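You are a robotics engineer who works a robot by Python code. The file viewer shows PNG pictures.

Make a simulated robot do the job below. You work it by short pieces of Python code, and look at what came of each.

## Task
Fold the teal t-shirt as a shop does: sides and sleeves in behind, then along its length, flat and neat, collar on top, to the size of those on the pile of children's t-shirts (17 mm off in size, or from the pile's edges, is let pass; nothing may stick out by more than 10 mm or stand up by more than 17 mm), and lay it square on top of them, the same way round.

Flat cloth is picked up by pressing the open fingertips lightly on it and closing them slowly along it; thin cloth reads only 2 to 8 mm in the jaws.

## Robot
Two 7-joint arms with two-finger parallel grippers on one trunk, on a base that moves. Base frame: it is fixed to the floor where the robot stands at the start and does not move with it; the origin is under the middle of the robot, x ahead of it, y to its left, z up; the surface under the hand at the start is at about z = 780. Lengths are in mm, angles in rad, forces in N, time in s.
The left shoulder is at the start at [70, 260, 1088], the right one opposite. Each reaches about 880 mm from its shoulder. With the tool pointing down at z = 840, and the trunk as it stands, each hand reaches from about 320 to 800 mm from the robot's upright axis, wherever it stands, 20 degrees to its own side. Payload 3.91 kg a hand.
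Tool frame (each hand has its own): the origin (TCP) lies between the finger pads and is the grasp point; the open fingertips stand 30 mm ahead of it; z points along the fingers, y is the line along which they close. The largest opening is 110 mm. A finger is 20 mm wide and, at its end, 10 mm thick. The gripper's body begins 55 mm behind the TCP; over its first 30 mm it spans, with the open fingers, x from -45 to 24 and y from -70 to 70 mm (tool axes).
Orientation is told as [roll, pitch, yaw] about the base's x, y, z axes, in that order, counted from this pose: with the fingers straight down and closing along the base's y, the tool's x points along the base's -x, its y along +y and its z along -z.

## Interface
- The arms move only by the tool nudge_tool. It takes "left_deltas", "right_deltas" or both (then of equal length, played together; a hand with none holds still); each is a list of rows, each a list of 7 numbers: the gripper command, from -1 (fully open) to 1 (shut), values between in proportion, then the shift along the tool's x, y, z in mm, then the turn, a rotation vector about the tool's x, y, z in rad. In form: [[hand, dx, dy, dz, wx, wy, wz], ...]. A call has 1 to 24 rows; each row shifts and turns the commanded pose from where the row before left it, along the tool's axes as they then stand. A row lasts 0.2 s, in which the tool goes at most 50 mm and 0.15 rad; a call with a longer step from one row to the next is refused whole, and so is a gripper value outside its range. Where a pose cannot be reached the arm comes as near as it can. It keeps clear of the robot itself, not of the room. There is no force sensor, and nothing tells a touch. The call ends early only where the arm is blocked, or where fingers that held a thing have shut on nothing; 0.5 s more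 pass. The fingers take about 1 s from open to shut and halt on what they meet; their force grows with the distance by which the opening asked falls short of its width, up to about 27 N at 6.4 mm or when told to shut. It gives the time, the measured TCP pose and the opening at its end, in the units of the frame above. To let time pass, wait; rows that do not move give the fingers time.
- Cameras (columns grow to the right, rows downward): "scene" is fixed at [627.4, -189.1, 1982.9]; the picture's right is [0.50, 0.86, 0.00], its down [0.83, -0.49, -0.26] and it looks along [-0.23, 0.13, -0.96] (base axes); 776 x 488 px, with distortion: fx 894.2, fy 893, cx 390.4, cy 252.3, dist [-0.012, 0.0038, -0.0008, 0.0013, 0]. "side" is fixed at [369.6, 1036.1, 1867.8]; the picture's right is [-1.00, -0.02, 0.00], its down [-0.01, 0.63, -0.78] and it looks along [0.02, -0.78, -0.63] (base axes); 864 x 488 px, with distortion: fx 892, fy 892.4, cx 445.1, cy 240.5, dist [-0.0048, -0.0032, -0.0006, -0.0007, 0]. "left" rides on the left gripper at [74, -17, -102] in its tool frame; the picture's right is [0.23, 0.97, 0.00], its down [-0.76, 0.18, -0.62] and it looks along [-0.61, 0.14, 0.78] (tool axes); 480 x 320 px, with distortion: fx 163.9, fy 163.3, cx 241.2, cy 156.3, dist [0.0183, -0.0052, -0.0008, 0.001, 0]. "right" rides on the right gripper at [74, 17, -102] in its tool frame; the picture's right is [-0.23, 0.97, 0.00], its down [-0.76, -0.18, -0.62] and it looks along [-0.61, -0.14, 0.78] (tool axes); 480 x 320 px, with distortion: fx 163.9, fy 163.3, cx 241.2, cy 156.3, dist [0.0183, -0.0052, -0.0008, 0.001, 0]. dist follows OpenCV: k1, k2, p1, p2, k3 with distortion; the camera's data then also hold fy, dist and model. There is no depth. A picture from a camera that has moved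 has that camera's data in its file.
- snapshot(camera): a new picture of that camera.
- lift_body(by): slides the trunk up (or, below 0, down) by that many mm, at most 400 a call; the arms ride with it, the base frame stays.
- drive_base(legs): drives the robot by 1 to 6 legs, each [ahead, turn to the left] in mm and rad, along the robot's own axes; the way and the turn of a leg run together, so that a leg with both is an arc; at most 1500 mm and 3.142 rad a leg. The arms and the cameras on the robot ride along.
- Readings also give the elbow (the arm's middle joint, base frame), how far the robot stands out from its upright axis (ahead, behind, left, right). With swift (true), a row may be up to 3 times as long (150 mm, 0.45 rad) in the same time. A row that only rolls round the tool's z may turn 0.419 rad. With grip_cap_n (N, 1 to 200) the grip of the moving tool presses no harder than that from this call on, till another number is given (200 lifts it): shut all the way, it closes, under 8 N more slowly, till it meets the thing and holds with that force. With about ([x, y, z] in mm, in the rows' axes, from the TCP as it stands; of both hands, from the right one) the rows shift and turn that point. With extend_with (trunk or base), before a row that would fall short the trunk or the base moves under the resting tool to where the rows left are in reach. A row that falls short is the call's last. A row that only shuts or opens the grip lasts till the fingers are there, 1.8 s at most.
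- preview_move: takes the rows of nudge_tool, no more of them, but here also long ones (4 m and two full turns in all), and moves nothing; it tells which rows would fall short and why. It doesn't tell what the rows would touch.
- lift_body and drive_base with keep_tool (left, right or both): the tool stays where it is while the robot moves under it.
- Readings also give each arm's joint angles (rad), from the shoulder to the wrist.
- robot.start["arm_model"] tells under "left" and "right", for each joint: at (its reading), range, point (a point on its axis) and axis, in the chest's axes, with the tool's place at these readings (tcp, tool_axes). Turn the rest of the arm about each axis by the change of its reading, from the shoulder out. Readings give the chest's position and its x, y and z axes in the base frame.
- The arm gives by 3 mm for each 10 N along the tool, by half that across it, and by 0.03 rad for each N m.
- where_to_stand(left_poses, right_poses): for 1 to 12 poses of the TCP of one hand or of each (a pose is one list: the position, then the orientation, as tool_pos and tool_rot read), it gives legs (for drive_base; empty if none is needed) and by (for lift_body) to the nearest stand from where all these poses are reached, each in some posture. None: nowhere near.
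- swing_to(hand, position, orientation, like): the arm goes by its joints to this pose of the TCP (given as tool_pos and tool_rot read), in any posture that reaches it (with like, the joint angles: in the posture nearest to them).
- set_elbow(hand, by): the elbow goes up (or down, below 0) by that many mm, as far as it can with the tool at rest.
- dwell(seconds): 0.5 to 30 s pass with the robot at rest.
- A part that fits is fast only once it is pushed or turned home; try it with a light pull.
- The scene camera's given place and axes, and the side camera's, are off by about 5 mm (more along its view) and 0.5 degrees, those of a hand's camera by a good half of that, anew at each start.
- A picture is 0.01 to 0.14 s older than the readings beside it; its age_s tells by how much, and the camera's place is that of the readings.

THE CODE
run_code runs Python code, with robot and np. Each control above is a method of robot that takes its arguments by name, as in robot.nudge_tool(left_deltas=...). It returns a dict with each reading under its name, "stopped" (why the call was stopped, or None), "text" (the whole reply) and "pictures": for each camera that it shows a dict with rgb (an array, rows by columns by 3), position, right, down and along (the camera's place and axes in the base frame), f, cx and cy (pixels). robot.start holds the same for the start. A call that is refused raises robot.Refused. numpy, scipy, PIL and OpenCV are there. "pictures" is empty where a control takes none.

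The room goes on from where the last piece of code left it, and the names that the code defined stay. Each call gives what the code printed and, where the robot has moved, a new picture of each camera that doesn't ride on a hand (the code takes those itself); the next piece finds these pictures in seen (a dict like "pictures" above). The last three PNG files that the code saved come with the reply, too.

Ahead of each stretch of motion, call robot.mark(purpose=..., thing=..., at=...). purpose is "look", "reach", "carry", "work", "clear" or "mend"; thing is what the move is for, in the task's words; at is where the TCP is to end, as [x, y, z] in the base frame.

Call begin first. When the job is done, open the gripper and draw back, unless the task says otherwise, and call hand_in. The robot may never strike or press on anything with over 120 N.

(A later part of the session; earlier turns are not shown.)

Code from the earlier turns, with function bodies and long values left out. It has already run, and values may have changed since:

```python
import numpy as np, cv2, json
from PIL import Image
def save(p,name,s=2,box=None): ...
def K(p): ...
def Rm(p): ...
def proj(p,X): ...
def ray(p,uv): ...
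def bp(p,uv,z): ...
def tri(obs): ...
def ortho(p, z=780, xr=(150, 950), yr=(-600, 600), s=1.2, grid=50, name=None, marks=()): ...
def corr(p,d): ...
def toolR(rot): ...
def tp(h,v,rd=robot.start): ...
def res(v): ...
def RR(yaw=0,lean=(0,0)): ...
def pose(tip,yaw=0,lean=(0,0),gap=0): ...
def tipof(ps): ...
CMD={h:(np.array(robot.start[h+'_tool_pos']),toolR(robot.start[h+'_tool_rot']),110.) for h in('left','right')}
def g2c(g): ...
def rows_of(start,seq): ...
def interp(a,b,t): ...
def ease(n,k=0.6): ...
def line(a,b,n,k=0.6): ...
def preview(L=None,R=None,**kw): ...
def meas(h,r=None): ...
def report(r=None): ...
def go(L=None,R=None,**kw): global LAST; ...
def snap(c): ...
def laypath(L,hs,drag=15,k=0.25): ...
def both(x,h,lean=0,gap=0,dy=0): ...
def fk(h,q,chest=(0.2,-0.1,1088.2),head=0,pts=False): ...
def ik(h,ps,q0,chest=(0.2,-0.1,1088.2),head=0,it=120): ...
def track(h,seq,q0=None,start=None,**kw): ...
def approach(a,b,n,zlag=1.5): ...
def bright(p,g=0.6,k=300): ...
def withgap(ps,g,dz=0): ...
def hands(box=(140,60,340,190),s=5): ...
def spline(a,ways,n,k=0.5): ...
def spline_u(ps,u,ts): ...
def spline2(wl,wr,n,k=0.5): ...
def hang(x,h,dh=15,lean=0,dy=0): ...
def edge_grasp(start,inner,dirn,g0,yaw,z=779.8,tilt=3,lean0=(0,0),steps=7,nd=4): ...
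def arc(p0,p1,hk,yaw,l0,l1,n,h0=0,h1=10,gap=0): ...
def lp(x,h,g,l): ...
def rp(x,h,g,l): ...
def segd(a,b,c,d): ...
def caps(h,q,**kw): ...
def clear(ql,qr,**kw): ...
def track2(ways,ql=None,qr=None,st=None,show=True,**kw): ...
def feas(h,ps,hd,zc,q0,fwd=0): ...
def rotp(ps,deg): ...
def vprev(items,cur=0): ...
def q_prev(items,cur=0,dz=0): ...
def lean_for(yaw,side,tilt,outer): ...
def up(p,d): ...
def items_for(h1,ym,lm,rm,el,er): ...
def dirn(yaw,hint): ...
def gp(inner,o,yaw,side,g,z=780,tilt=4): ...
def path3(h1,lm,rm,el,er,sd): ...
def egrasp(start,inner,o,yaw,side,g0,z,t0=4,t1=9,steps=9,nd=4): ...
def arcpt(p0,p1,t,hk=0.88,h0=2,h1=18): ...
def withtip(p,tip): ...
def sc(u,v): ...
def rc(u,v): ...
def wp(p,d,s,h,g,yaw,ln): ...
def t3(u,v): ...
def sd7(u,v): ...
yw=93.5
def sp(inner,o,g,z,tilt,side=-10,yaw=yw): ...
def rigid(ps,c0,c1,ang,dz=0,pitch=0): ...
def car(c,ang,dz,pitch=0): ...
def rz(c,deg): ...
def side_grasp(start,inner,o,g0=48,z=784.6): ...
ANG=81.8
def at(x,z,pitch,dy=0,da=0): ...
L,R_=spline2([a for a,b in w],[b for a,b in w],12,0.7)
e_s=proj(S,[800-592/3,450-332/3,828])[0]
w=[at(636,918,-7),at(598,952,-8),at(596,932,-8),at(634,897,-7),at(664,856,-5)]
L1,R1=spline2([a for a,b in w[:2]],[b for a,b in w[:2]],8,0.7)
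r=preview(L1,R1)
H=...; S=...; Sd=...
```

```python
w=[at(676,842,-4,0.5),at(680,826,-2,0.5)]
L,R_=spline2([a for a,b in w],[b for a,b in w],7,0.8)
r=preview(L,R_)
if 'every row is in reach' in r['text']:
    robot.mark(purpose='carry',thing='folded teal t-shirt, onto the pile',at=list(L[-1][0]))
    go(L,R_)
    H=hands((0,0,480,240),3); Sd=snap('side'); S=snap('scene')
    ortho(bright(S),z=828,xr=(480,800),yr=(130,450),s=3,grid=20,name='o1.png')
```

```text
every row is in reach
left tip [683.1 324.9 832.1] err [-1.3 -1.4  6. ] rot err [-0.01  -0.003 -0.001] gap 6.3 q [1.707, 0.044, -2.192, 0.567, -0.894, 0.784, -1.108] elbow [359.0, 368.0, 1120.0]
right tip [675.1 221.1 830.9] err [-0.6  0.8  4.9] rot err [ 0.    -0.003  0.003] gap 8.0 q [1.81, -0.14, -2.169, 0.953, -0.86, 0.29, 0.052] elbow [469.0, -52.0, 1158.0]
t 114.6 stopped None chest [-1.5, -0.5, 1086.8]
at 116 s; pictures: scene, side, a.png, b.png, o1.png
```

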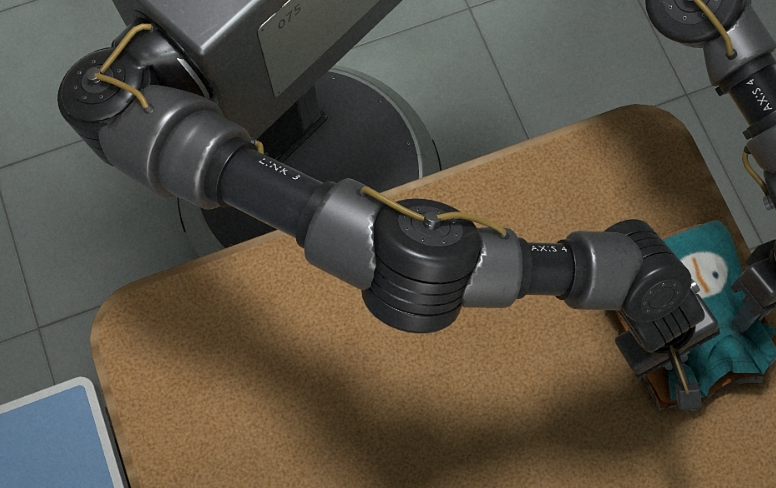

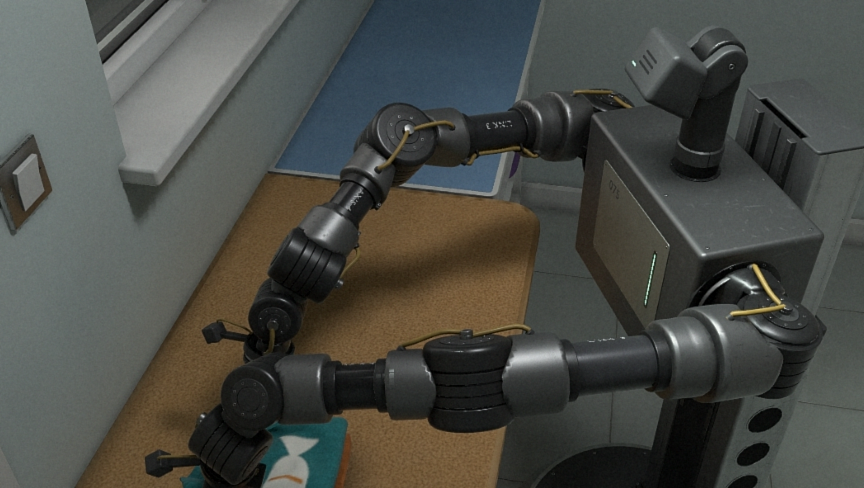

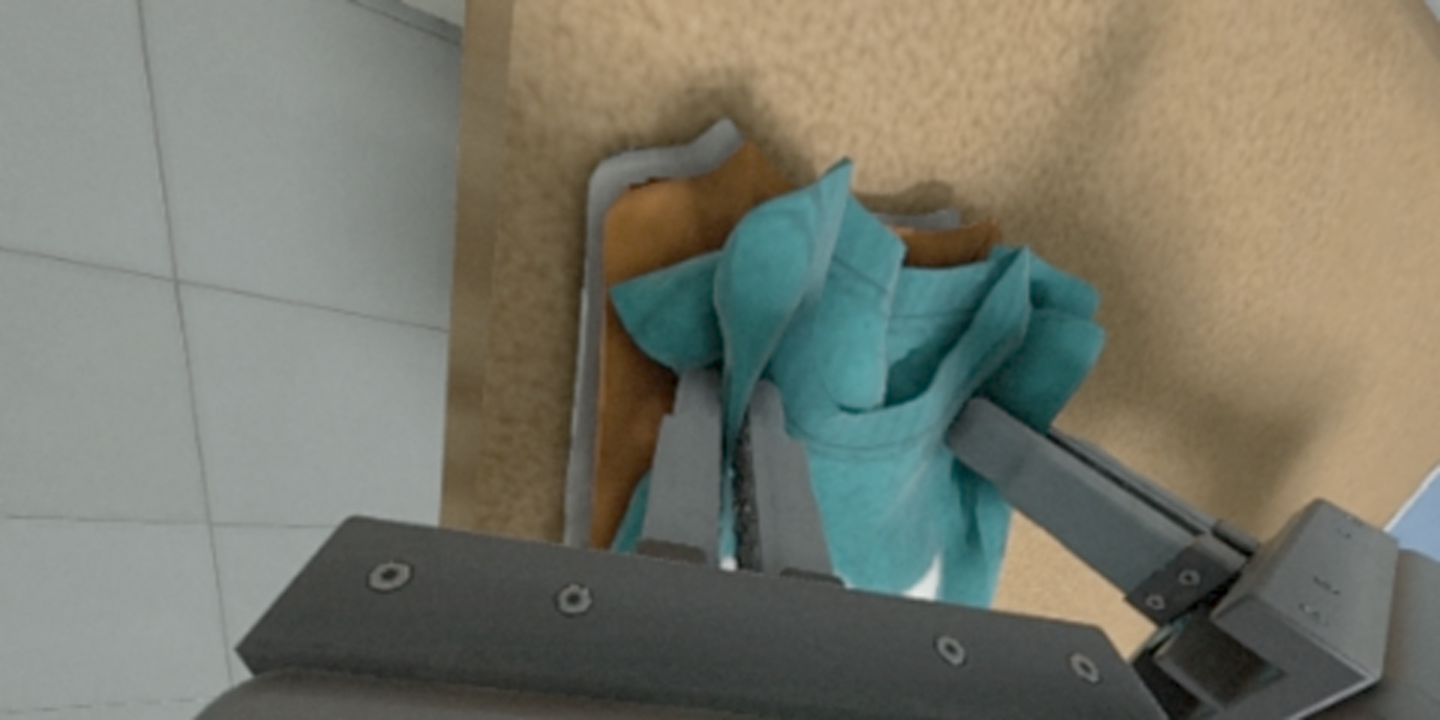

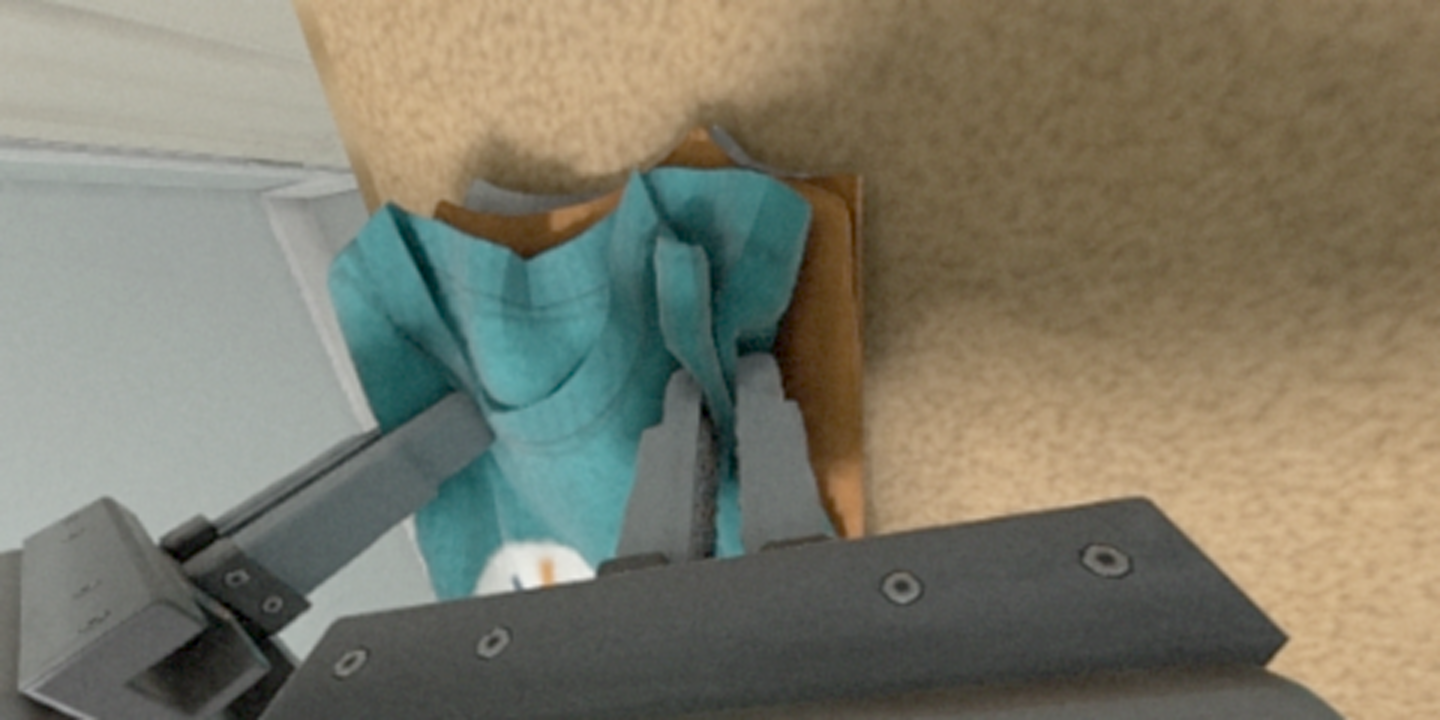

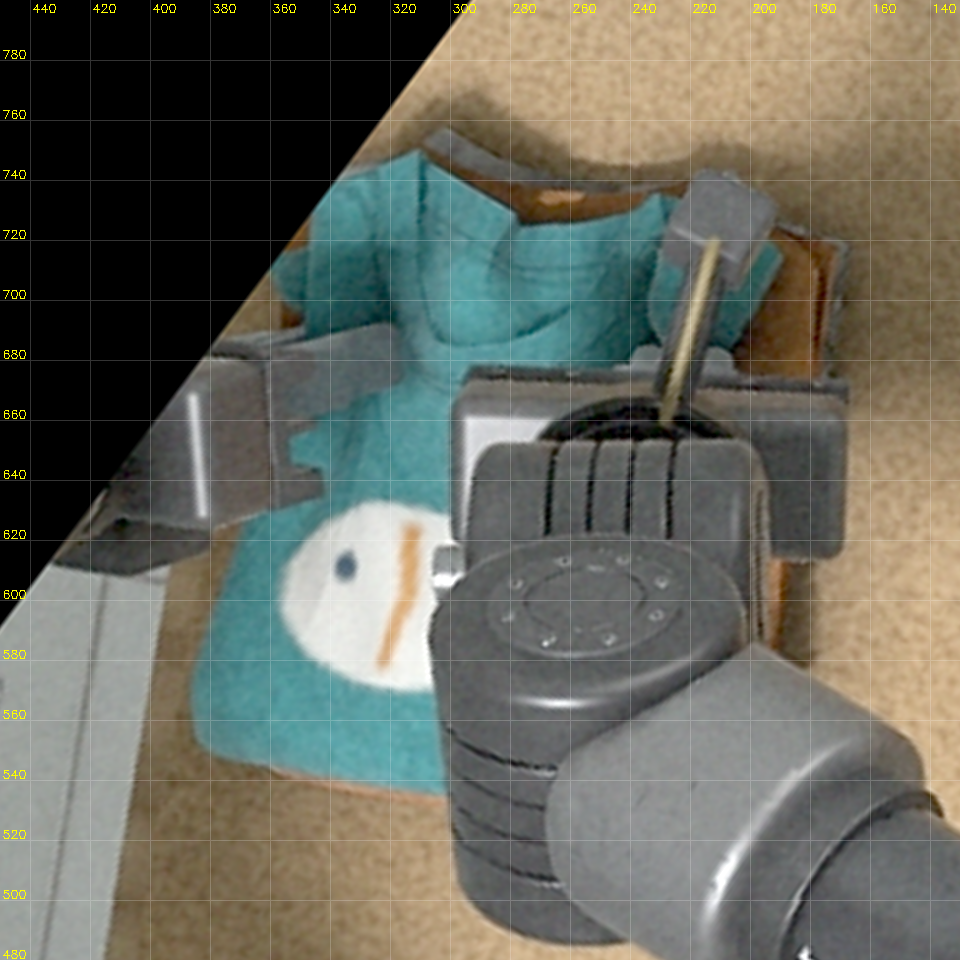

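```python
yp=yw+ANG; oLp=dirn(yp,(0,1)); oRp=-oLp
iL=tipof(CMD['left'])[:2]-4*oLp; iR=tipof(CMD['right'])[:2]-4*oRp; print(iL,iR)
def rel(inner,o):
    prof=[(0,0,832.5,16),(0,0,833.5,16),(0,15,834,15),(0,25,834.5,12),(0,36,835,9),(0,48,835.5,6),(5,47,836,4),(12,42,836,3),(20,36,836,2),(28,30,836,2),(35,25,837,2),(39,23,846,2),(40,25,866,2),(38,30,892,2)]
    return [sp(inner+o*s,o,g,z,t,-16,yp) for s,g,z,t in prof]
L=rel(iL,oLp); R_=rel(iR,oRp)
r=preview(L,R_)
if 'every row is in reach' in r['text']:
    robot.mark(purpose='clear',thing='folded teal t-shirt on the pile: let go',at=list(L[-1][0]))
    go(L,R_)
    H=hands((0,0,480,240),3); Sd=snap('side'); S=snap('scene')
    ortho(bright(S),z=832,xr=(480,800),yr=(130,450),s=3,grid=20,name='o1.png')
```

```text
[684.05514629 322.58936617] [675.94485371 224.24063383]
every row is in reach
left tip [688.4 374.5 892.5] err [ 0.1 -0.8  0.5] rot err [-0.004  0.003 -0.001] gap 30.1 q [1.834, 0.002, -2.323, 0.571, -1.004, 0.724, -1.14] elbow [356.0, 353.0, 1166.0]
right tip [672.3 171.5 894. ] err [0.6 0.  2. ] rot err [ 0.001 -0.004  0.007] gap 30.4 q [1.92, -0.223, -2.187, 0.833, -1.187, 0.435, -0.106] elbow [444.0, -27.0, 1195.0]
t 119.2 stopped None chest [-0.1, 0.0, 1087.7]
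at 119 s; pictures: scene, side, a.png, b.png, o1.png
```

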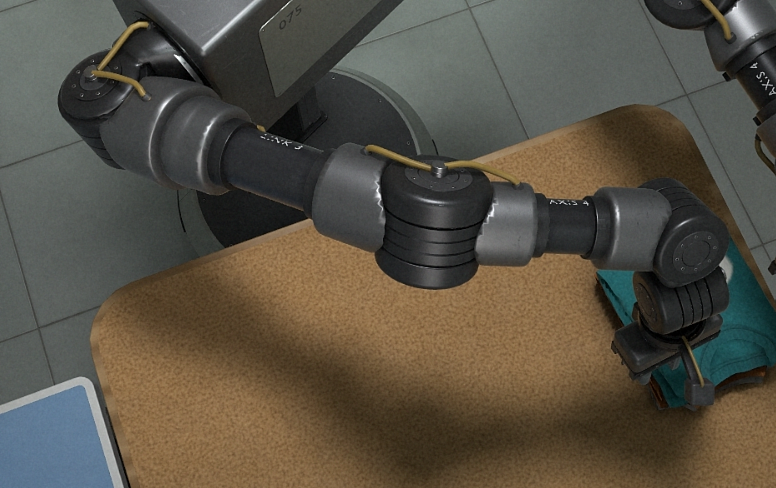

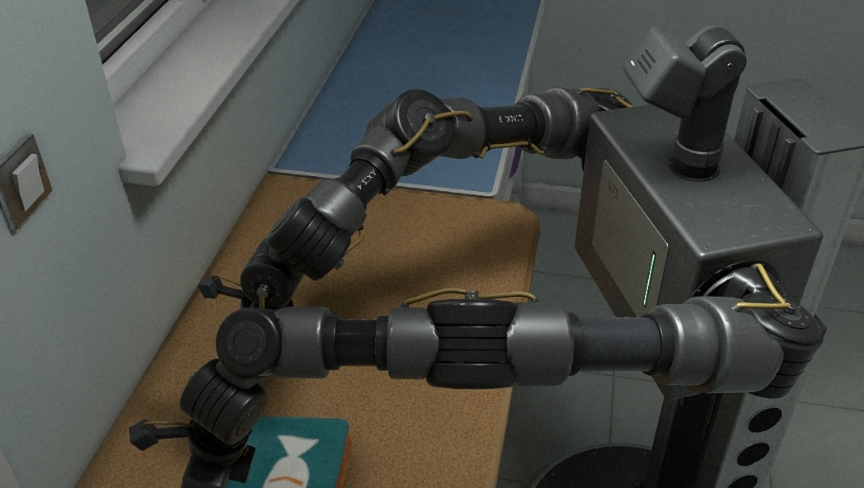

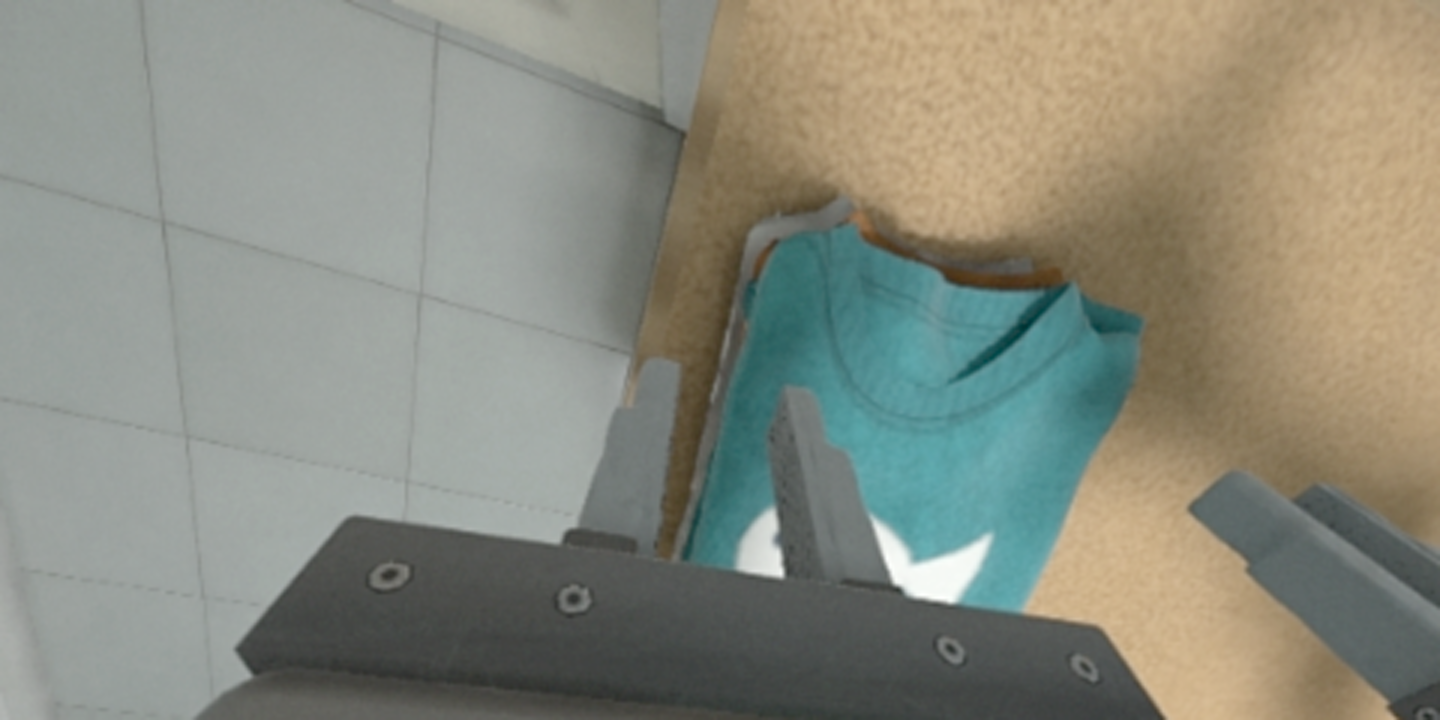

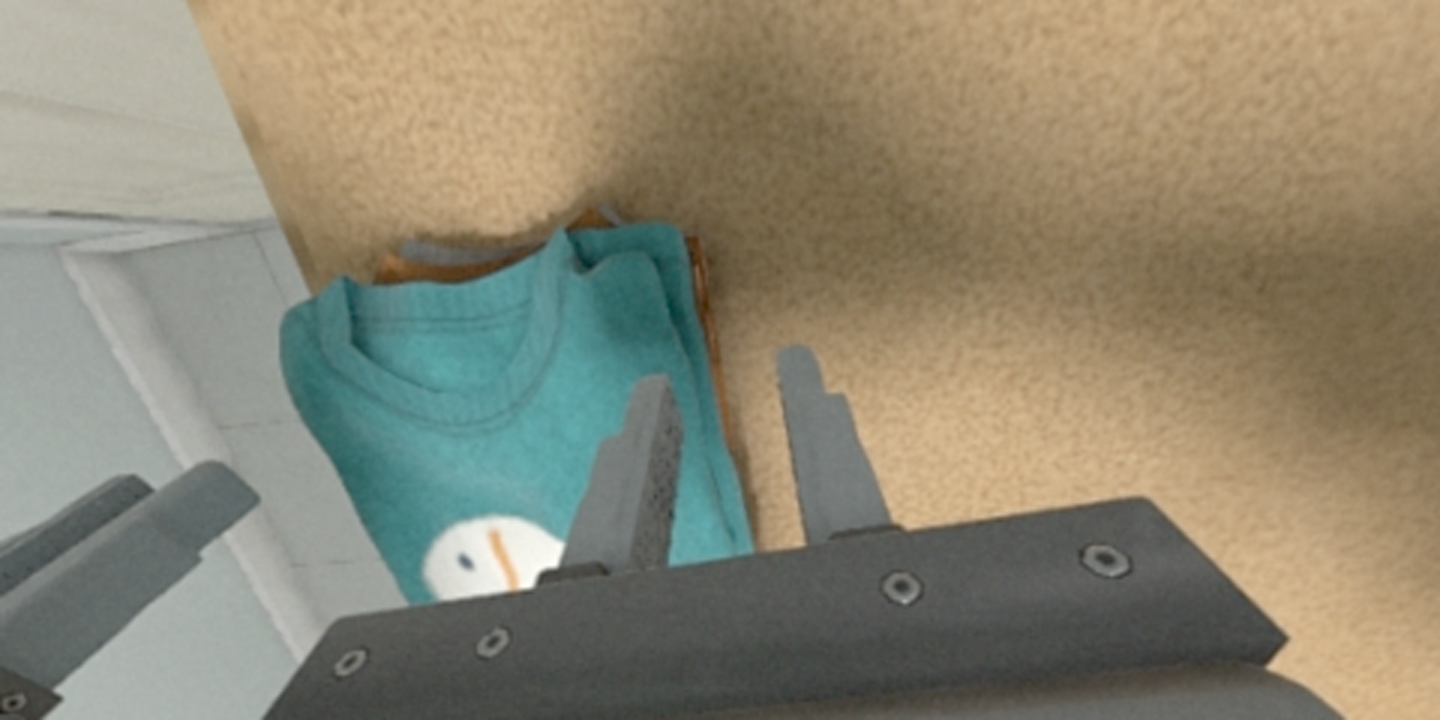

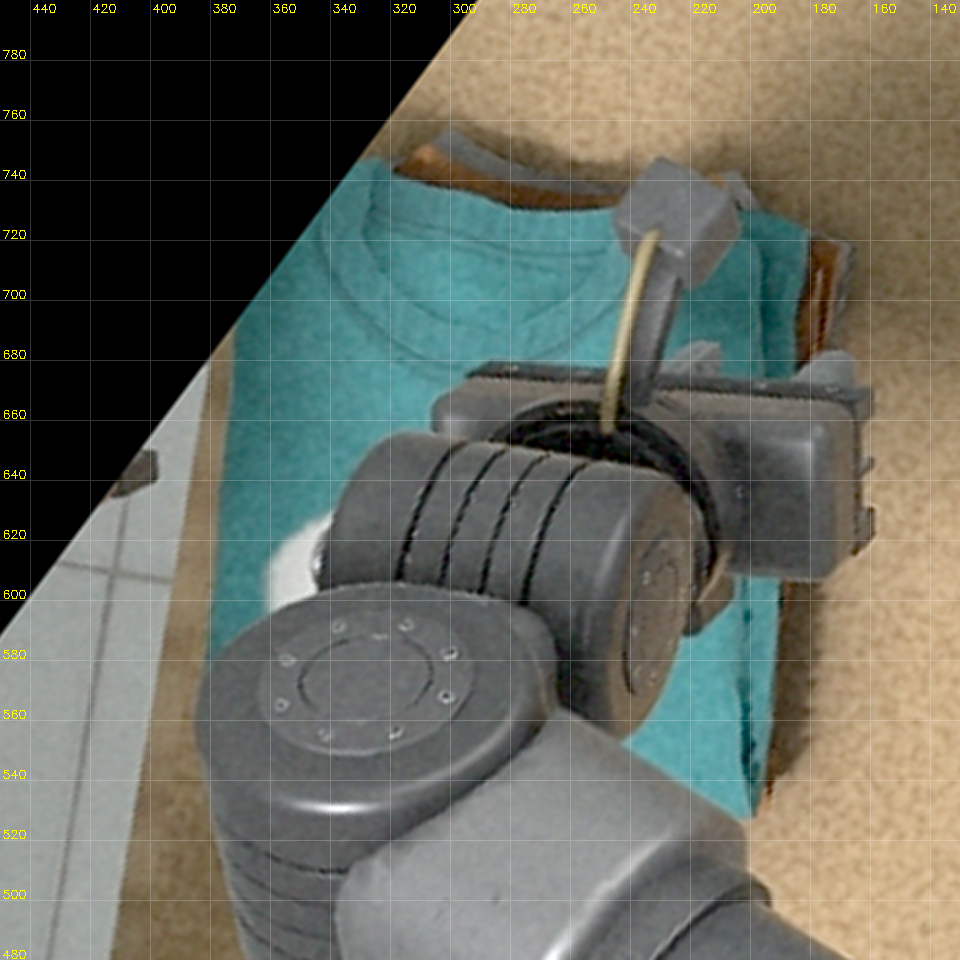

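```python
Hs={c:[snap(c) for _ in range(6)] for c in('left','right','scene','side')}
def avg(l):
    q=dict(l[0]); q['rgb']=np.mean([p['rgb'] for p in l],0); return q
A={c:avg(l) for c,l in Hs.items()}
def enh(p,box,s,name):
    a=p['rgb'][box[1]:box[3],box[0]:box[2]].astype(np.float32)
    a=cv2.resize(a,None,fx=s,fy=s,interpolation=cv2.INTER_CUBIC)
    a=a+0.8*(a-cv2.GaussianBlur(a,(0,0),s*1.2))
    Image.fromarray(np.clip((np.clip(a,0,255)/255)**0.7*330,0,255).astype(np.uint8)).save(name)
enh(A['left'],(215,55,395,210),7,'a.png'); enh(A['right'],(80,55,260,210),7,'b.png'); enh(A['side'],(200,400,380,488),7,'c.png')
```

```text
at 119 s; pictures: a.png, b.png, c.png
```

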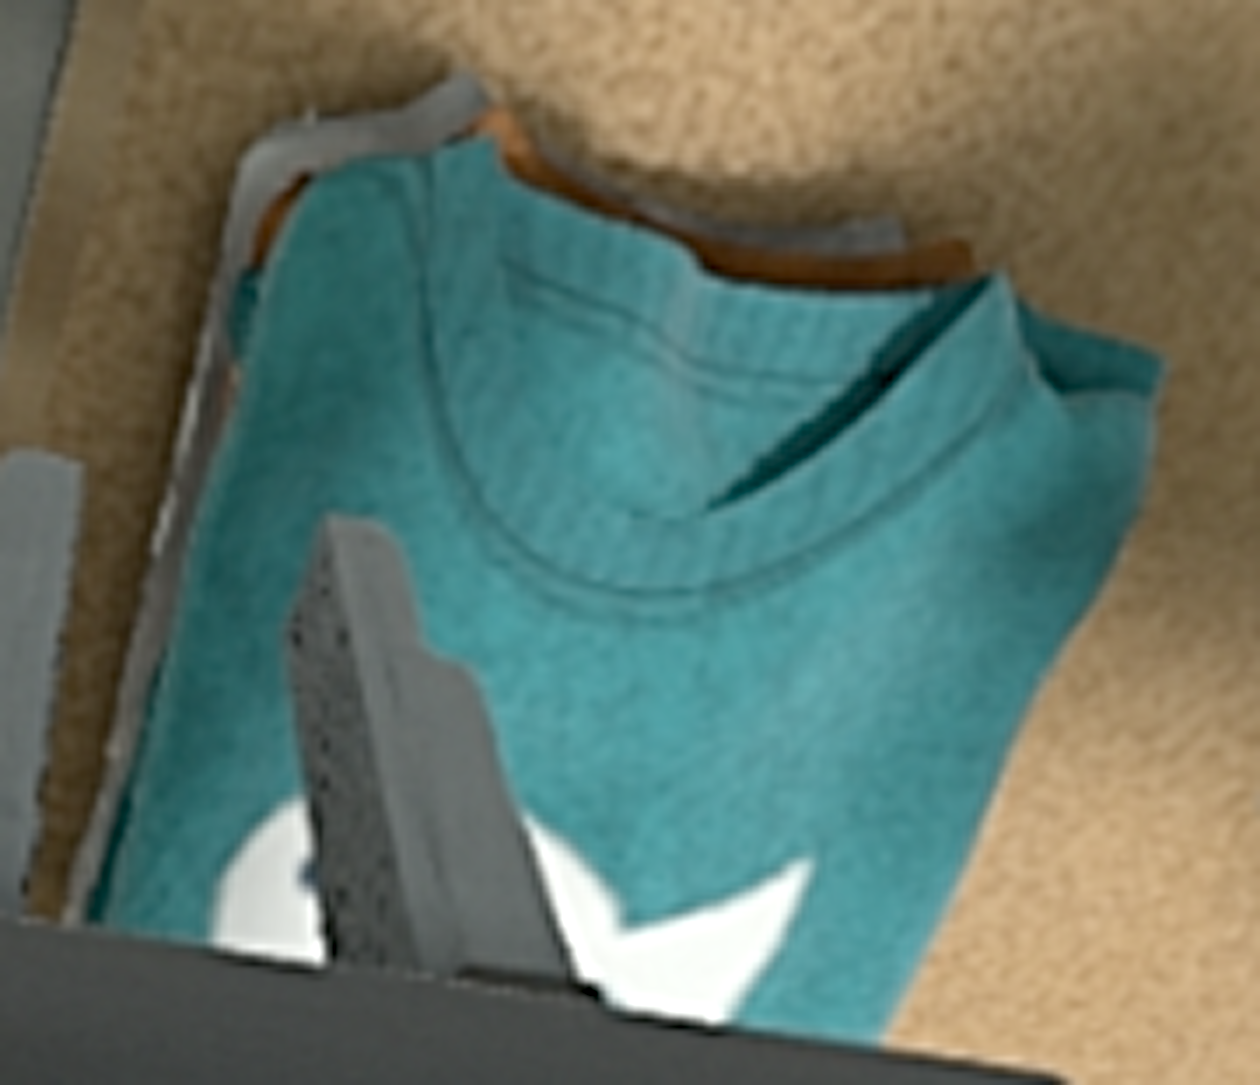

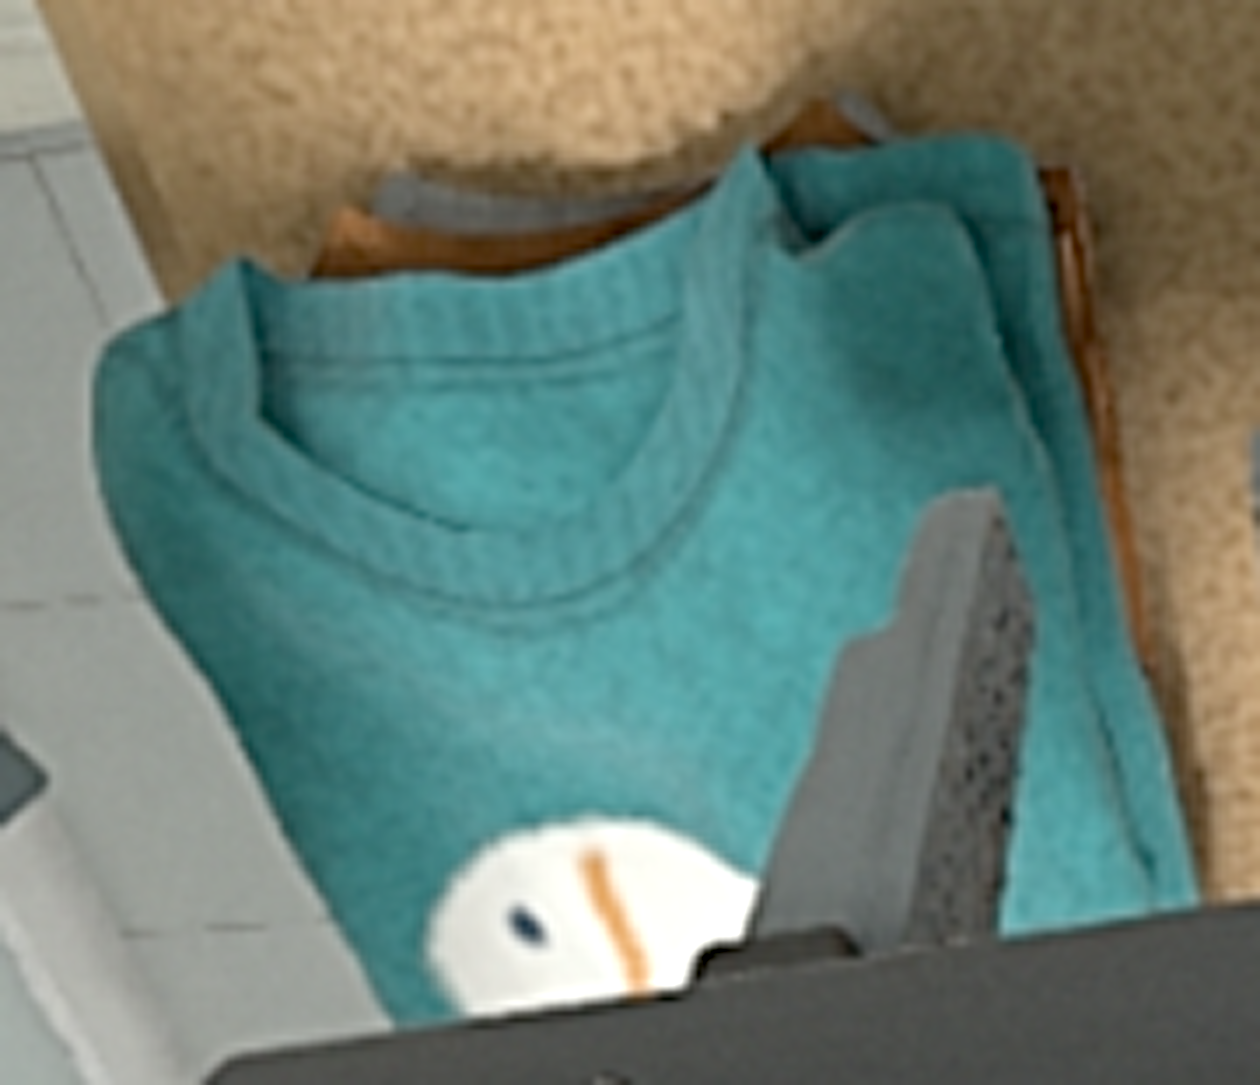

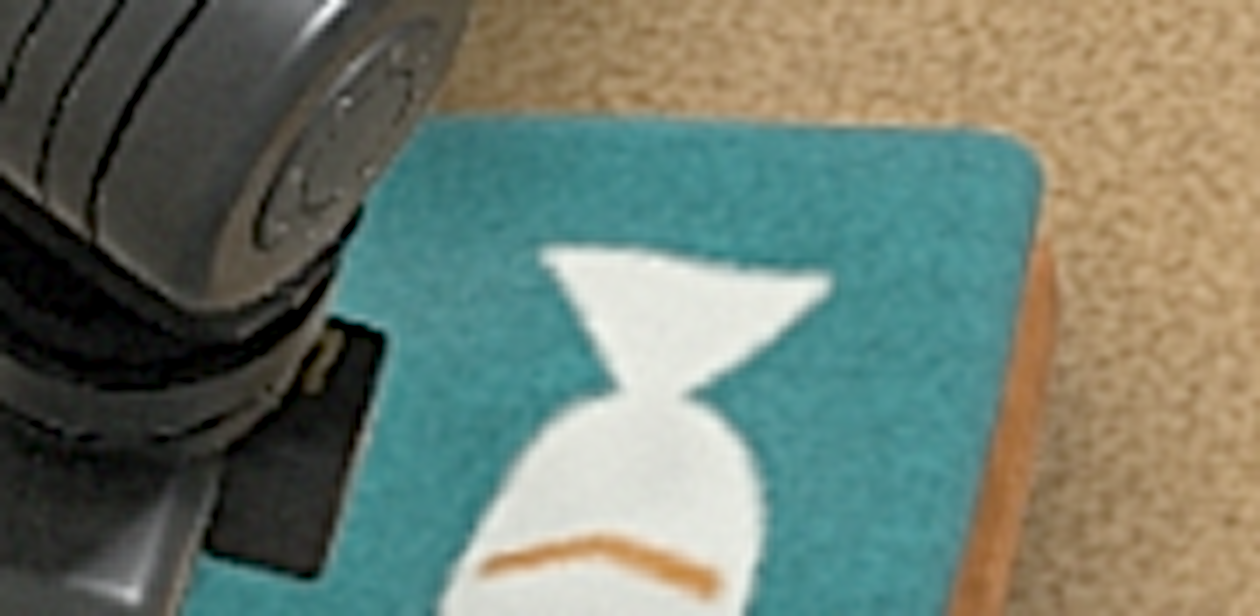

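```python
l7=lambda u,v:(215+u/7-.5,55+v/7-.5); r7=lambda u,v:(80+u/7-.5,55+v/7-.5); s7=lambda u,v:(200+u/7-.5,400+v/7-.5)
for nm,o in [('collar tip L',[(A['left'],l7(492,138)),(A['right'],r7(243,258))]),
 ('collar tip R',[(A['left'],l7(1000,272)),(A['right'],r7(753,146))]),
 ('shoulder L',[(A['left'],l7(315,178)),(A['right'],r7(105,345))]),
 ('shoulder R',[(A['left'],l7(1148,400)),(A['right'],r7(950,208))]),
 ('hem R',[(A['left'],l7(1165,358)),(A['right'],r7(1015,140))]),
 ('neck low',[(A['left'],l7(660,596)),(A['right'],r7(500,606))]),
 ('back neck bump',[(A['left'],l7(680,248)),(A['right'],r7(410,272))]),
 ('back neck dip',[(A['left'],l7(760,283)),(A['right'],r7(500,278))]),
 ('eye',[(A['left'],l7(320,875)),(A['right'],r7(527,925))]),
 ('stripe b',[(A['right'],r7(592,850)),(A['side'],s7(478,572))]),
 ('tail b',[(A['left'],l7(812,857)),(A['side'],s7(540,250))]),
 ('fish neck',[(A['left'],l7(622,930)),(A['side'],s7(620,392))]),
 ('orange tip L',[(A['left'],l7(492,110)),(A['right'],r7(340,210))]),
 ('orange tip R',[(A['left'],l7(970,240)),(A['right'],r7(822,97))]),
 ('gray tip L',[(A['left'],l7(465,70)),(A['right'],r7(395,172))]),
 ]:
    X,e=tri(o); print(nm,X.round(1),np.round(e,1))
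for z in (825,835): print('hem L',bp(A['left'],[l7(240,275),l7(232,350)],z).round())
ortho(bright(A['left']),z=840,xr=(480,800),yr=(130,450),s=3,grid=20,name='o1.png')
ortho(bright(A['right']),z=835,xr=(480,800),yr=(130,450),s=3,grid=20,name='o2.png')
```

```text
collar tip L [746.5 324.5 831.8] [1.3 1.3]
collar tip R [736.9 225.9 831.7] [0.4 0.4]
shoulder L [738.1 354.1 838.3] [3.1 3.1]
shoulder R [718.4 194.9 840.6] [0.2 0.2]
hem R [725.8 183.6 828.9] [0.2 0.2]
neck low [679.  288.1 860.8] [0.9 0.9]
back neck bump [734.2 290.3 838.6] [1.5 1.5]
back neck dip [729.6 274.7 839.1] [0.6 0.6]
eye [610.5 332.  844.6] [1.2 1.2]
stripe b [625.5 307.5 845.3] [0.2 0.2]
tail b [625.  234.  851.8] [0.1 0.1]
fish neck [603.6 267.4 849.7] [0.1 0.1]
orange tip L [753.1 318.3 810.1] [1.3 1.3]
orange tip R [743.3 218.  811.3] [0.9 0.9]
gray tip L [761.2 318.4 788.7] [1. 1.]
hem L [[719. 362. 825.]
 [706. 362. 825.]]
hem L [[719. 364. 835.]
 [707. 363. 835.]]
at 119 s; pictures: o1.png, o2.png
```

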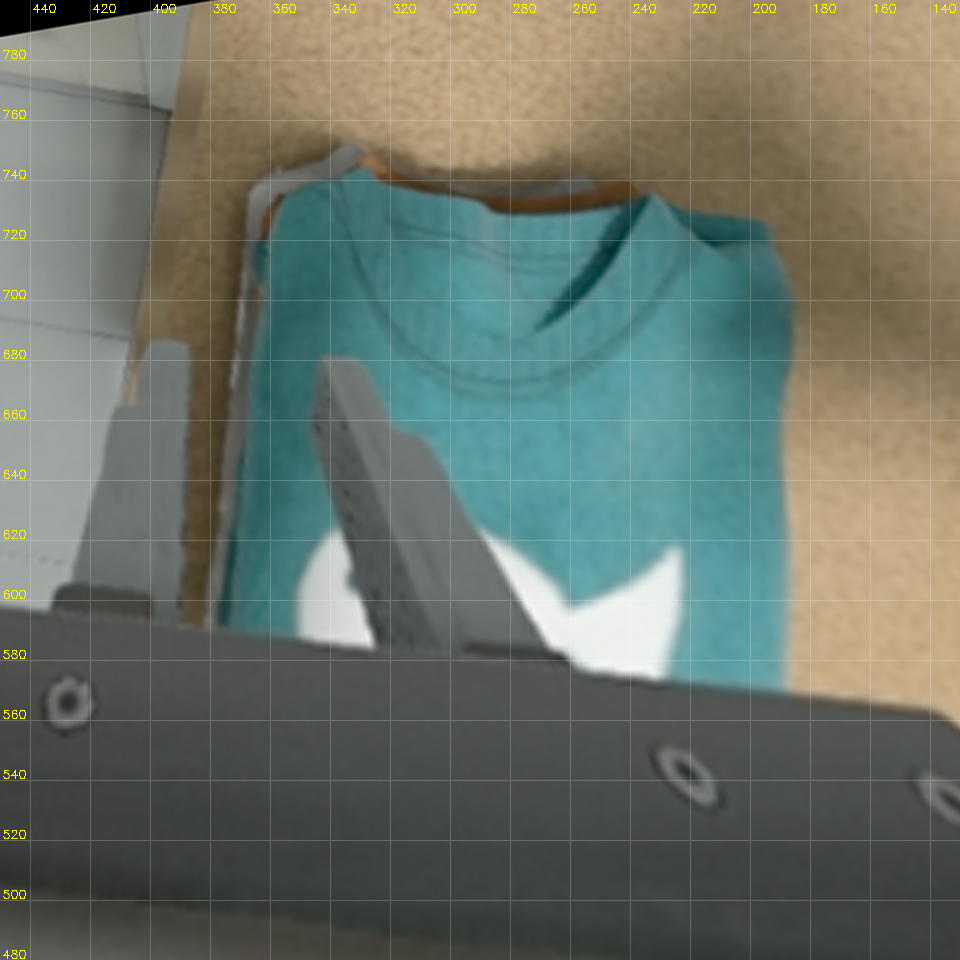

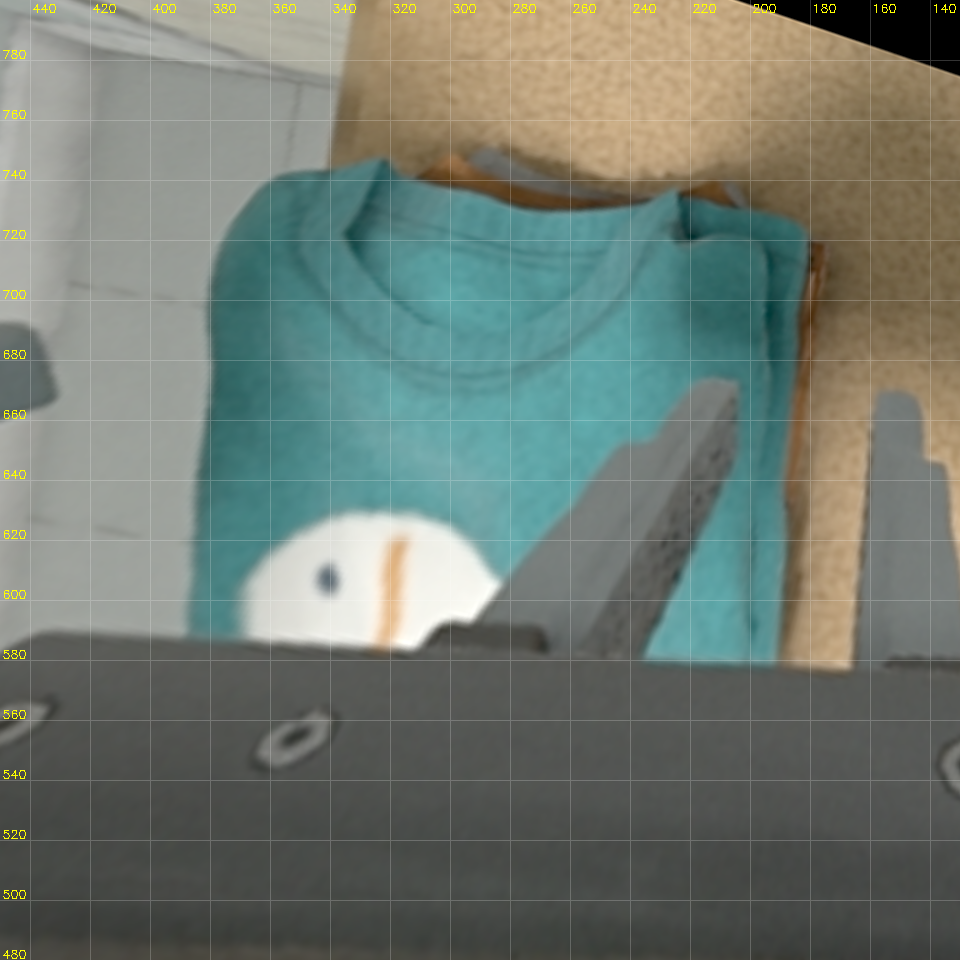

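```python
def gray(p,s1=0.6,s2=3):
    g=np.log(p['rgb'][...,1].astype(np.float32)+10); return g
def sweep(pairs,xr=(520,760),yr=(170,390),zs=np.arange(815,875,1.0),win=11):
    xs=np.arange(xr[1],xr[0],-1.); ys=np.arange(yr[1],yr[0],-1.); Xg,Yg=np.meshgrid(xs,ys,indexing='ij'); vol=[]
    for z in zs:
        W={}
        for nm,p in {id(p):p for pr in pairs for p in pr}.items():
            uv=proj(p,np.stack([Xg.ravel(),Yg.ravel(),np.full(Xg.size,z)],1)).astype(np.float32)
            w=cv2.remap(gray(p),uv[:,0].reshape(Xg.shape),uv[:,1].reshape(Xg.shape),cv2.INTER_CUBIC)
            w=cv2.GaussianBlur(w,(0,0),0.9)-cv2.GaussianBlur(w,(0,0),3.0); sd=np.sqrt(cv2.GaussianBlur(w*w,(0,0),3))+0.004; W[nm]=w/sd
        G=lambda a:cv2.GaussianBlur(a,(0,0),win/2)
        vol.append(np.mean([G(W[id(a)]*W[id(b)])/np.sqrt(G(W[id(a)]**2)*G(W[id(b)]**2)+1e-6) for a,b in pairs],0))
    vol=np.array(vol); return xs,ys,zs[vol.argmax(0)],vol.max(0)
def table(xs,ys,Z,C,th=0.45,st=12):
    print('    '+' '.join('%4d'%y for y in ys[10::st]))
    for i in range(10,len(xs),st):
        print('%3d '%xs[i]+' '.join('%4d'%Z[i,j] if C[i,j]>th else '   .' for j in range(10,len(ys),st)))
for pr in (('left','right'),('left','side'),('left','scene'),('right','scene'),('right','side')):
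    print(pr); out=sweep([(A[pr[0]],A[pr[1]])],win=13); table(*out,th=0.5)
```

```text
6  835    .    .  840  839  838
('left', 'side')
     380  368  356  344  332  320  308  296  284  272  260  248  236  224  212  200  188  176
750    .    .    .    .    .    .    .  842  838  832    .    .    .    .    .    .    .    .
738    .    .    .    .    .    .    .  846    .    .    .    .    .    .    .    .    .    .
726    .    .    .    .    .    .    .    .    .    .    .    .    .    .    .    .    .    .
714    .    .    .    .    .    .    .    .    .    .    .    .    .    .    .    .    .    .
702    .    .    .    .    .    .    .    .    .    .    .  869    .    .    .    .    .    .
690    .    .    .    .    .    .    .    .    .    .    .    .    .    .    .    .    .    .
678    .    .    .    .    .    .    .    .    .    .    .    .    .    .    .    .    .    .
666    .    .    .    .    .    .    .    .    .    .    .    .    .    .    .    .    .    .
654    .    .    .    .    .    .    .    .    .    .    .    .  848    .    .    .    .    .
642    .    .    .    .    .    .    .    .    .    .  854  852  850  849    .    .    .    .
630    .    .    .    .    .    .    .    .    .  854  854  853  851  851    .    .    .    .
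618    .    .    .    .    .    .    .    .    .  852  854  854  853  853    .    .    .    .
606    .    .    .    .    .    .    .    .    .  852  853  854  853  853  855    .    .    .
594    .    .    .    .    .    .    .    .    .    .  851  853  851  852  855    .    .    .
582    .    .    .    .    .    .    .    .  824    .    .    .    .    .    .    .    .    .
570    .    .    .    .    .    .    .    .    .    .    .    .    .    .    .    .    .    .
558    .    .    .    .    .    .    .    .    .    .    .    .    .    .    .    .    .    .
546    .    .    .    .    .    .    .    .    .    .    .    .    .    .    .    .    .    .
534    .    .    .    .    .    .    .    .    .    .    .    .    .    .    .    .    .    .
522    .    .    .    .    .    .  867  867  868  870  870  849    .    .    .    .    .    .
('left', 'scene')
     380  368  356  344  332  320  308  296  284  272  260  248  236  224  212  200  188  176
750    .    .    .    .    .    .    .    .    .    .  815    .    .    .    .    .    .    .
738    .    .    .    .    .    .  821  824    .    .  839  837    .    .    .    .    .    .
726    .    .    .    .    .    .  827  831  830  830  837  836    .    .    .    .    .    .
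714    .    .    .    .  850    .    .    .    .    .  840    .    .    .    .    .    .    .
702    .    .    .    .  849  848  847    .    .    .  841    .    .    .    .    .    .    .
690    .    .    .    .    .  847  847    .    .    .  825  848    .    .    .    .    .    .
678    .    .    .    .    .  846    .    .    .    .    .    .    .    .  867    .    .    .
666  823    .    .    .    .    .    .    .    .    .    .    .    .    .    .    .    .    .
654  826    .    .    .    .    .    .    .    .    .    .    .    .    .    .    .    .    .
642  827    .    .    .    .    .    .    .    .    .    .    .    .    .    .    .    .  833
630    .    .    .    .    .    .    .    .    .    .    .    .    .    .    .    .    .  833
618  858    .  849  848    .    .    .    .    .    .    .    .    .    .    .    .    .  825
606    .    .  850    .    .    .    .    .    .    .    .    .  856    .    .    .    .    .
594    .    .    .    .    .    .    .    .    .    .    .    .    .  815    .    .    .    .
582    .    .    .    .    .    .    .    .    .    .    .    .    .    .    .    .    .    .
570    .    .    .    .    .    .    .    .    .    .    .    .    .    .    .    .    .    .
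558    .    .    .    .    .    .    .    .    .    .    .    .    .    .    .    .    .    .
546    .    .    .    .    .    .    .    .    .    .    .    .    .    .    .    .    .    .
534    .    .    .    .    .    .    .    .    .    .    .    .    .    .    .    .    .    .
522    .    .    .    .    .    .    .    .    .    .    .    .    .    .    .    .    .    .
('right', 'scene')
     380  368  356  344  332  320  308  296  284  272  260  248  236  224  212  200  188  176
750    .    .    .    .    .  815  822  815  817    .    .    .    .    .    .    .    .    .
738    .    .    .    .  844  816  823  815  825  831  838    .    .    .    .    .    .    .
726    .    .    .    .    .  845  841  843  836  833  835  844    .    .    .  821  829  827
714    .    .    .    .  851  850  848  844  837  833  834  843    .    .    .  836  834  833
702    .    .    .    .  851  850  849  848  843  837  839  844    .    .    .  842  840    .
690    .    .    .  848  848  849  848  849  846  843  843  849  874    .    .  842  838    .
678    .    .  846  846  846  847  847  848    .    .    .    .    .    .    .    .    .    .
666  835    .  846  845  844  845  847    .    .    .    .    .    .    .    .    .    .    .
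654  834  850  848  845  843    .    .    .    .    .    .    .    .    .    .    .    .    .
642  834  850  850  846    .    .    .    .    .    .    .    .    .    .    .    .    .    .
630    .  849  849  850    .    .    .    .    .    .    .    .    .  872    .    .    .    .
618    .    .  849  852    .    .    .    .    .    .    .    .  862    .    .    .    .    .
606    .    .  850  837    .    .    .    .    .    .    .    .    .    .    .    .    .    .
594    .    .    .    .    .    .    .    .    .    .    .    .    .    .    .  828  833    .
582    .    .    .    .    .    .    .    .    .    .    .    .    .    .    .  826    .    .
570    .    .    .    .    .    .    .    .    .    .    .    .    .    .    .    .    .    .
558    .    .    .    .    .    .    .    .    .    .    .    .    .    .    .    .    .    .
546    .    .    .    .    .    .    .    .    .    .    .    .    .    .    .    .    .    .
534    .    .    .    .  871  870    .    .    .    .    .    .    .    .    .    .    .    .
522    .    .    .    .    .    .    .    .    .    .    .    .    .    .    .    .    .    .
('right', 'side')
     380  368  356  344  332  320  308  296  284  272  260  248  236  224  212  200  188  176
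750    .    .    .    .    .    .    .    .    .  825    .    .    .    .    .    .    .    .
738    .    .    .    .    .    .    .    .    .    .    .    .    .    .    .    .    .    .
726    .    .    .    .    .  856  856    .    .    .    .    .    .    .    .    .    .    .
714    .    .    .    .    .    .    .    .    .    .    .    .    .    .    .    .    .    .
702    .    .    .    .  862    .    .    .    .    .    .    .    .    .    .    .    .    .
690    .    .    .    .    .    .    .    .    .    .    .    .    .    .    .    .    .    .
678    .    .    .    .    .    .    .    .    .    .    .    .    .    .    .    .    .    .
666    .    .    .    .    .    .    .    .    .    .    .    .    .    .    .    .    .    .
654    .    .    .    .    .    .    .    .    .    .    .    .    .    .    .    .    .    .
642    .    .    .    .    .    .    .    .    .    .    .    .    .    .    .    .    .    .
630    .    .    .    .    .    .    .  843    .    .    .    .    .    .    .    .    .    .
618    .    .    .    .    .    .    .    .    .    .    .    .    .    .  817    .    .    .
606    .    .    .    .    .  839  839  851    .    .    .    .    .    .  817    .    .    .
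594    .    .    .    .    .    .    .    .    .    .  827    .    .    .  815    .    .    .
582    .    .    .    .    .    .    .    .    .    .    .    .    .    .    .    .    .    .
570    .    .    .    .    .    .    .    .    .    .    .    .    .    .    .    .    .    .
558    .    .    .    .    .    .    .    .    .    .    .    .    .    .    .    .    .    .
546    .    .    .    .    .    .    .    .    .    .    .    .    .    .    .    .    .    .
534    .    .    .    .    .    .    .    .    .    .    .    .    .    .    .    .    .    .
522    .    .    .    .    .    .  869  866  866  866  867  867    .  857    .    .    .    .
at 119 s; pictures: none, as the robot has not moved
```

```python
out=sweep([(A['left'],A['right'])],win=13); table(*out,th=0.45)
```

```text
380  368  356  344  332  320  308  296  284  272  260  248  236  224  212  200  188  176
750    .    .    .    .    .    .    .    .    .    .    .    .    .    .    .    .    .    .
738    .    .    .    .    .  825  819  821    .    .    .  839    .    .    .    .    .    .
726    .  819  827    .    .    .  833  828  828  836  840  839    .    .    .    .    .    .
714    .    .    .    .  851    .    .  833  832    .  840  840  828  848  850  844    .    .
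702    .    .    .    .  850  849  848  846    .    .  841  825  847    .  852    .    .    .
690    .    .    .    .  848  847  848  847    .    .  824  848  847    .    .    .  842    .
678  830    .  860    .    .  846  843  842    .  851  850  849  848    .    .    .    .  833
666  830  850  861    .    .    .    .    .    .  851  851  850    .    .    .  850  833    .
654  874    .    .  867    .    .    .    .    .  852  852    .    .    .    .  851  833    .
642  874  851  851    .    .    .    .    .    .    .    .    .    .    .    .    .    .  831
630    .    .    .  871    .    .    .    .    .    .    .    .    .    .    .    .  834  833
618    .  874  850  848    .    .    .    .  847    .    .    .    .    .    .    .  835    .
606  844  867  874  870  827    .    .  816    .    .    .  858  857    .    .    .    .    .
594  843  857  850  859    .    .    .    .    .    .    .    .    .    .  821    .  846    .
582    .  833  840    .    .    .    .    .    .    .    .    .    .    .  820    .    .    .
570    .    .    .    .    .    .    .    .    .    .    .    .    .    .    .    .    .    .
558    .    .    .    .    .    .    .    .    .    .    .    .    .    .    .    .    .    .
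546    .    .    .    .    .    .    .    .    .    .    .    .    .    .    .    .    .    .
534    .    .    .    .    .  872  874  874    .    .    .    .    .    .    .    .    .  843
522  822    .  827  863  864  872  871  872  873    .  824  826  835    .    .  840  839  838
at 119 s; pictures: none, as the robot has not moved
```

```python
ux=np.array([np.cos(np.radians(-4.7)),np.sin(np.radians(-4.7))])
def pp(xy,z,o,g=14,tilt=6,side=-16): return pose([xy[0],xy[1],z],yp,lean_for(yp,side,tilt,o),g)
def pat(start,xy,o,drag,zp,lag=0,n=5,zh=864):
    xy=np.array(xy,float)
    s=line(start,pp(xy,zh,o),n,0.5)+[pp(xy,849,o),pp(xy,838,o),pp(xy,zp+1.5,o),pp(xy,zp,o)]
    s+=[pp(xy+o*drag*f,zp,o) for f in (0.25,0.5,0.75,1,1)]+[pp(xy+o*drag,z,o) for z in (838,850,zh)]
    return s
R_=pat(CMD['right'],(692,220),oRp,11,831); L=pat(CMD['left'],(700,345),oLp,0,831)
# the left hand comes down only once the right has drawn the top layer over
L=L[:5]+[L[4]]*3+[L[5],L[6],L[7],L[8],L[8],L[8]]+L[-3:]
R_+=line(R_[-1],pp((660,205),885,oRp),3,0.5); L+=line(L[-1],pp((668,360),885,oLp),3,0.5)
r=preview(L,R_)
if 'every row is in reach' in r['text']:
    robot.mark(purpose='work',thing='folded teal t-shirt: press and smooth it flat on the pile',at=list(R_[12][0]))
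    go(L,R_)
    A1=A; A={c:avg([snap(c) for _ in range(4)]) for c in('left','right','scene','side')}
    ortho(bright(A['left']),z=840,xr=(520,780),yr=(150,410),s=3.5,grid=20,name='o1.png')
    ortho(bright(A['right']),z=835,xr=(520,780),yr=(150,410),s=3.5,grid=20,name='o2.png')
    out=sweep([(A['left'],A['right'])],win=13); table(*out,th=0.45)
```

```text
every row is in reach
left tip [668.4 359.3 885.3] err [ 0.5 -0.6  0.3] rot err [-0.004  0.003 -0.001] gap 12.9 q [1.854, 0.127, -2.14, 0.803, -1.03, 0.567, -1.1] elbow [341.0, 395.0, 1177.0]
right tip [660.6 205.1 886.3] err [0.7 0.  1.3] rot err [0.001 0.001 0.007] gap 13.3 q [1.904, -0.243, -2.155, 0.838, -1.129, 0.41, -0.044] elbow [441.0, -20.0, 1189.0]
t 123.7 stopped None chest [0.4, 0.3, 1087.5]
     380  368  356  344  332  320  308  296  284  272  260  248  236  224  212  200  188  176
750    .    .    .    .    .    .    .    .    .    .    .    .    .    .    .    .    .    .
738    .    .    .    .    .    .  815  820    .    .  841  836  836    .    .    .    .    .
726    .    .    .    .    .    .  831  833  831  830  837  836  837    .    .    .    .    .
714    .    .  851    .  848    .    .  834  832    .    .    .  824  846  847    .    .    .
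702  835    .    .    .  848  847    .  843  834    .    .  821  845    .  847    .    .    .
690  834    .  848  847  847  846  846  840  834    .    .  846  845  844    .    .    .  871
678  833  834  846  846    .  845  845  840    .  851  849  848  846  843  843    .    .    .
666  834    .    .    .    .    .  847    .    .  850  850  849    .    .    .    .    .    .
654  835    .    .  866    .    .    .    .    .  852  852    .    .    .  868    .    .    .
642  834    .    .    .    .    .    .    .    .    .    .    .    .    .    .    .    .    .
630    .    .    .  871    .    .    .  843  844    .    .    .    .    .    .    .  839    .
618    .    .  848  874    .    .    .    .  847    .    .    .    .    .    .    .  839    .
606    .    .  848  848  821    .    .    .    .    .    .  864    .    .  857    .  838    .
594  820    .  847  846  824    .  873    .    .    .    .  865  850  836    .    .  838    .
582    .    .    .  845    .    .  863    .    .    .    .    .    .  836    .    .    .    .
570    .  829    .  845    .    .    .    .    .    .    .    .    .    .    .    .    .    .
558    .    .    .  828    .    .    .    .    .    .    .    .    .    .    .    .    .  815
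546    .    .    .    .    .    .    .    .    .    .    .    .    .    .    .    .    .    .
534    .    .    .    .    .    .    .    .    .    .    .    .    .    .    .    .    .    .
522  842  847    .    .  850  852  835    .    .  832  831    .    .    .  871  870  873  873
at 124 s; pictures: scene, side, o1.png, o2.png
```

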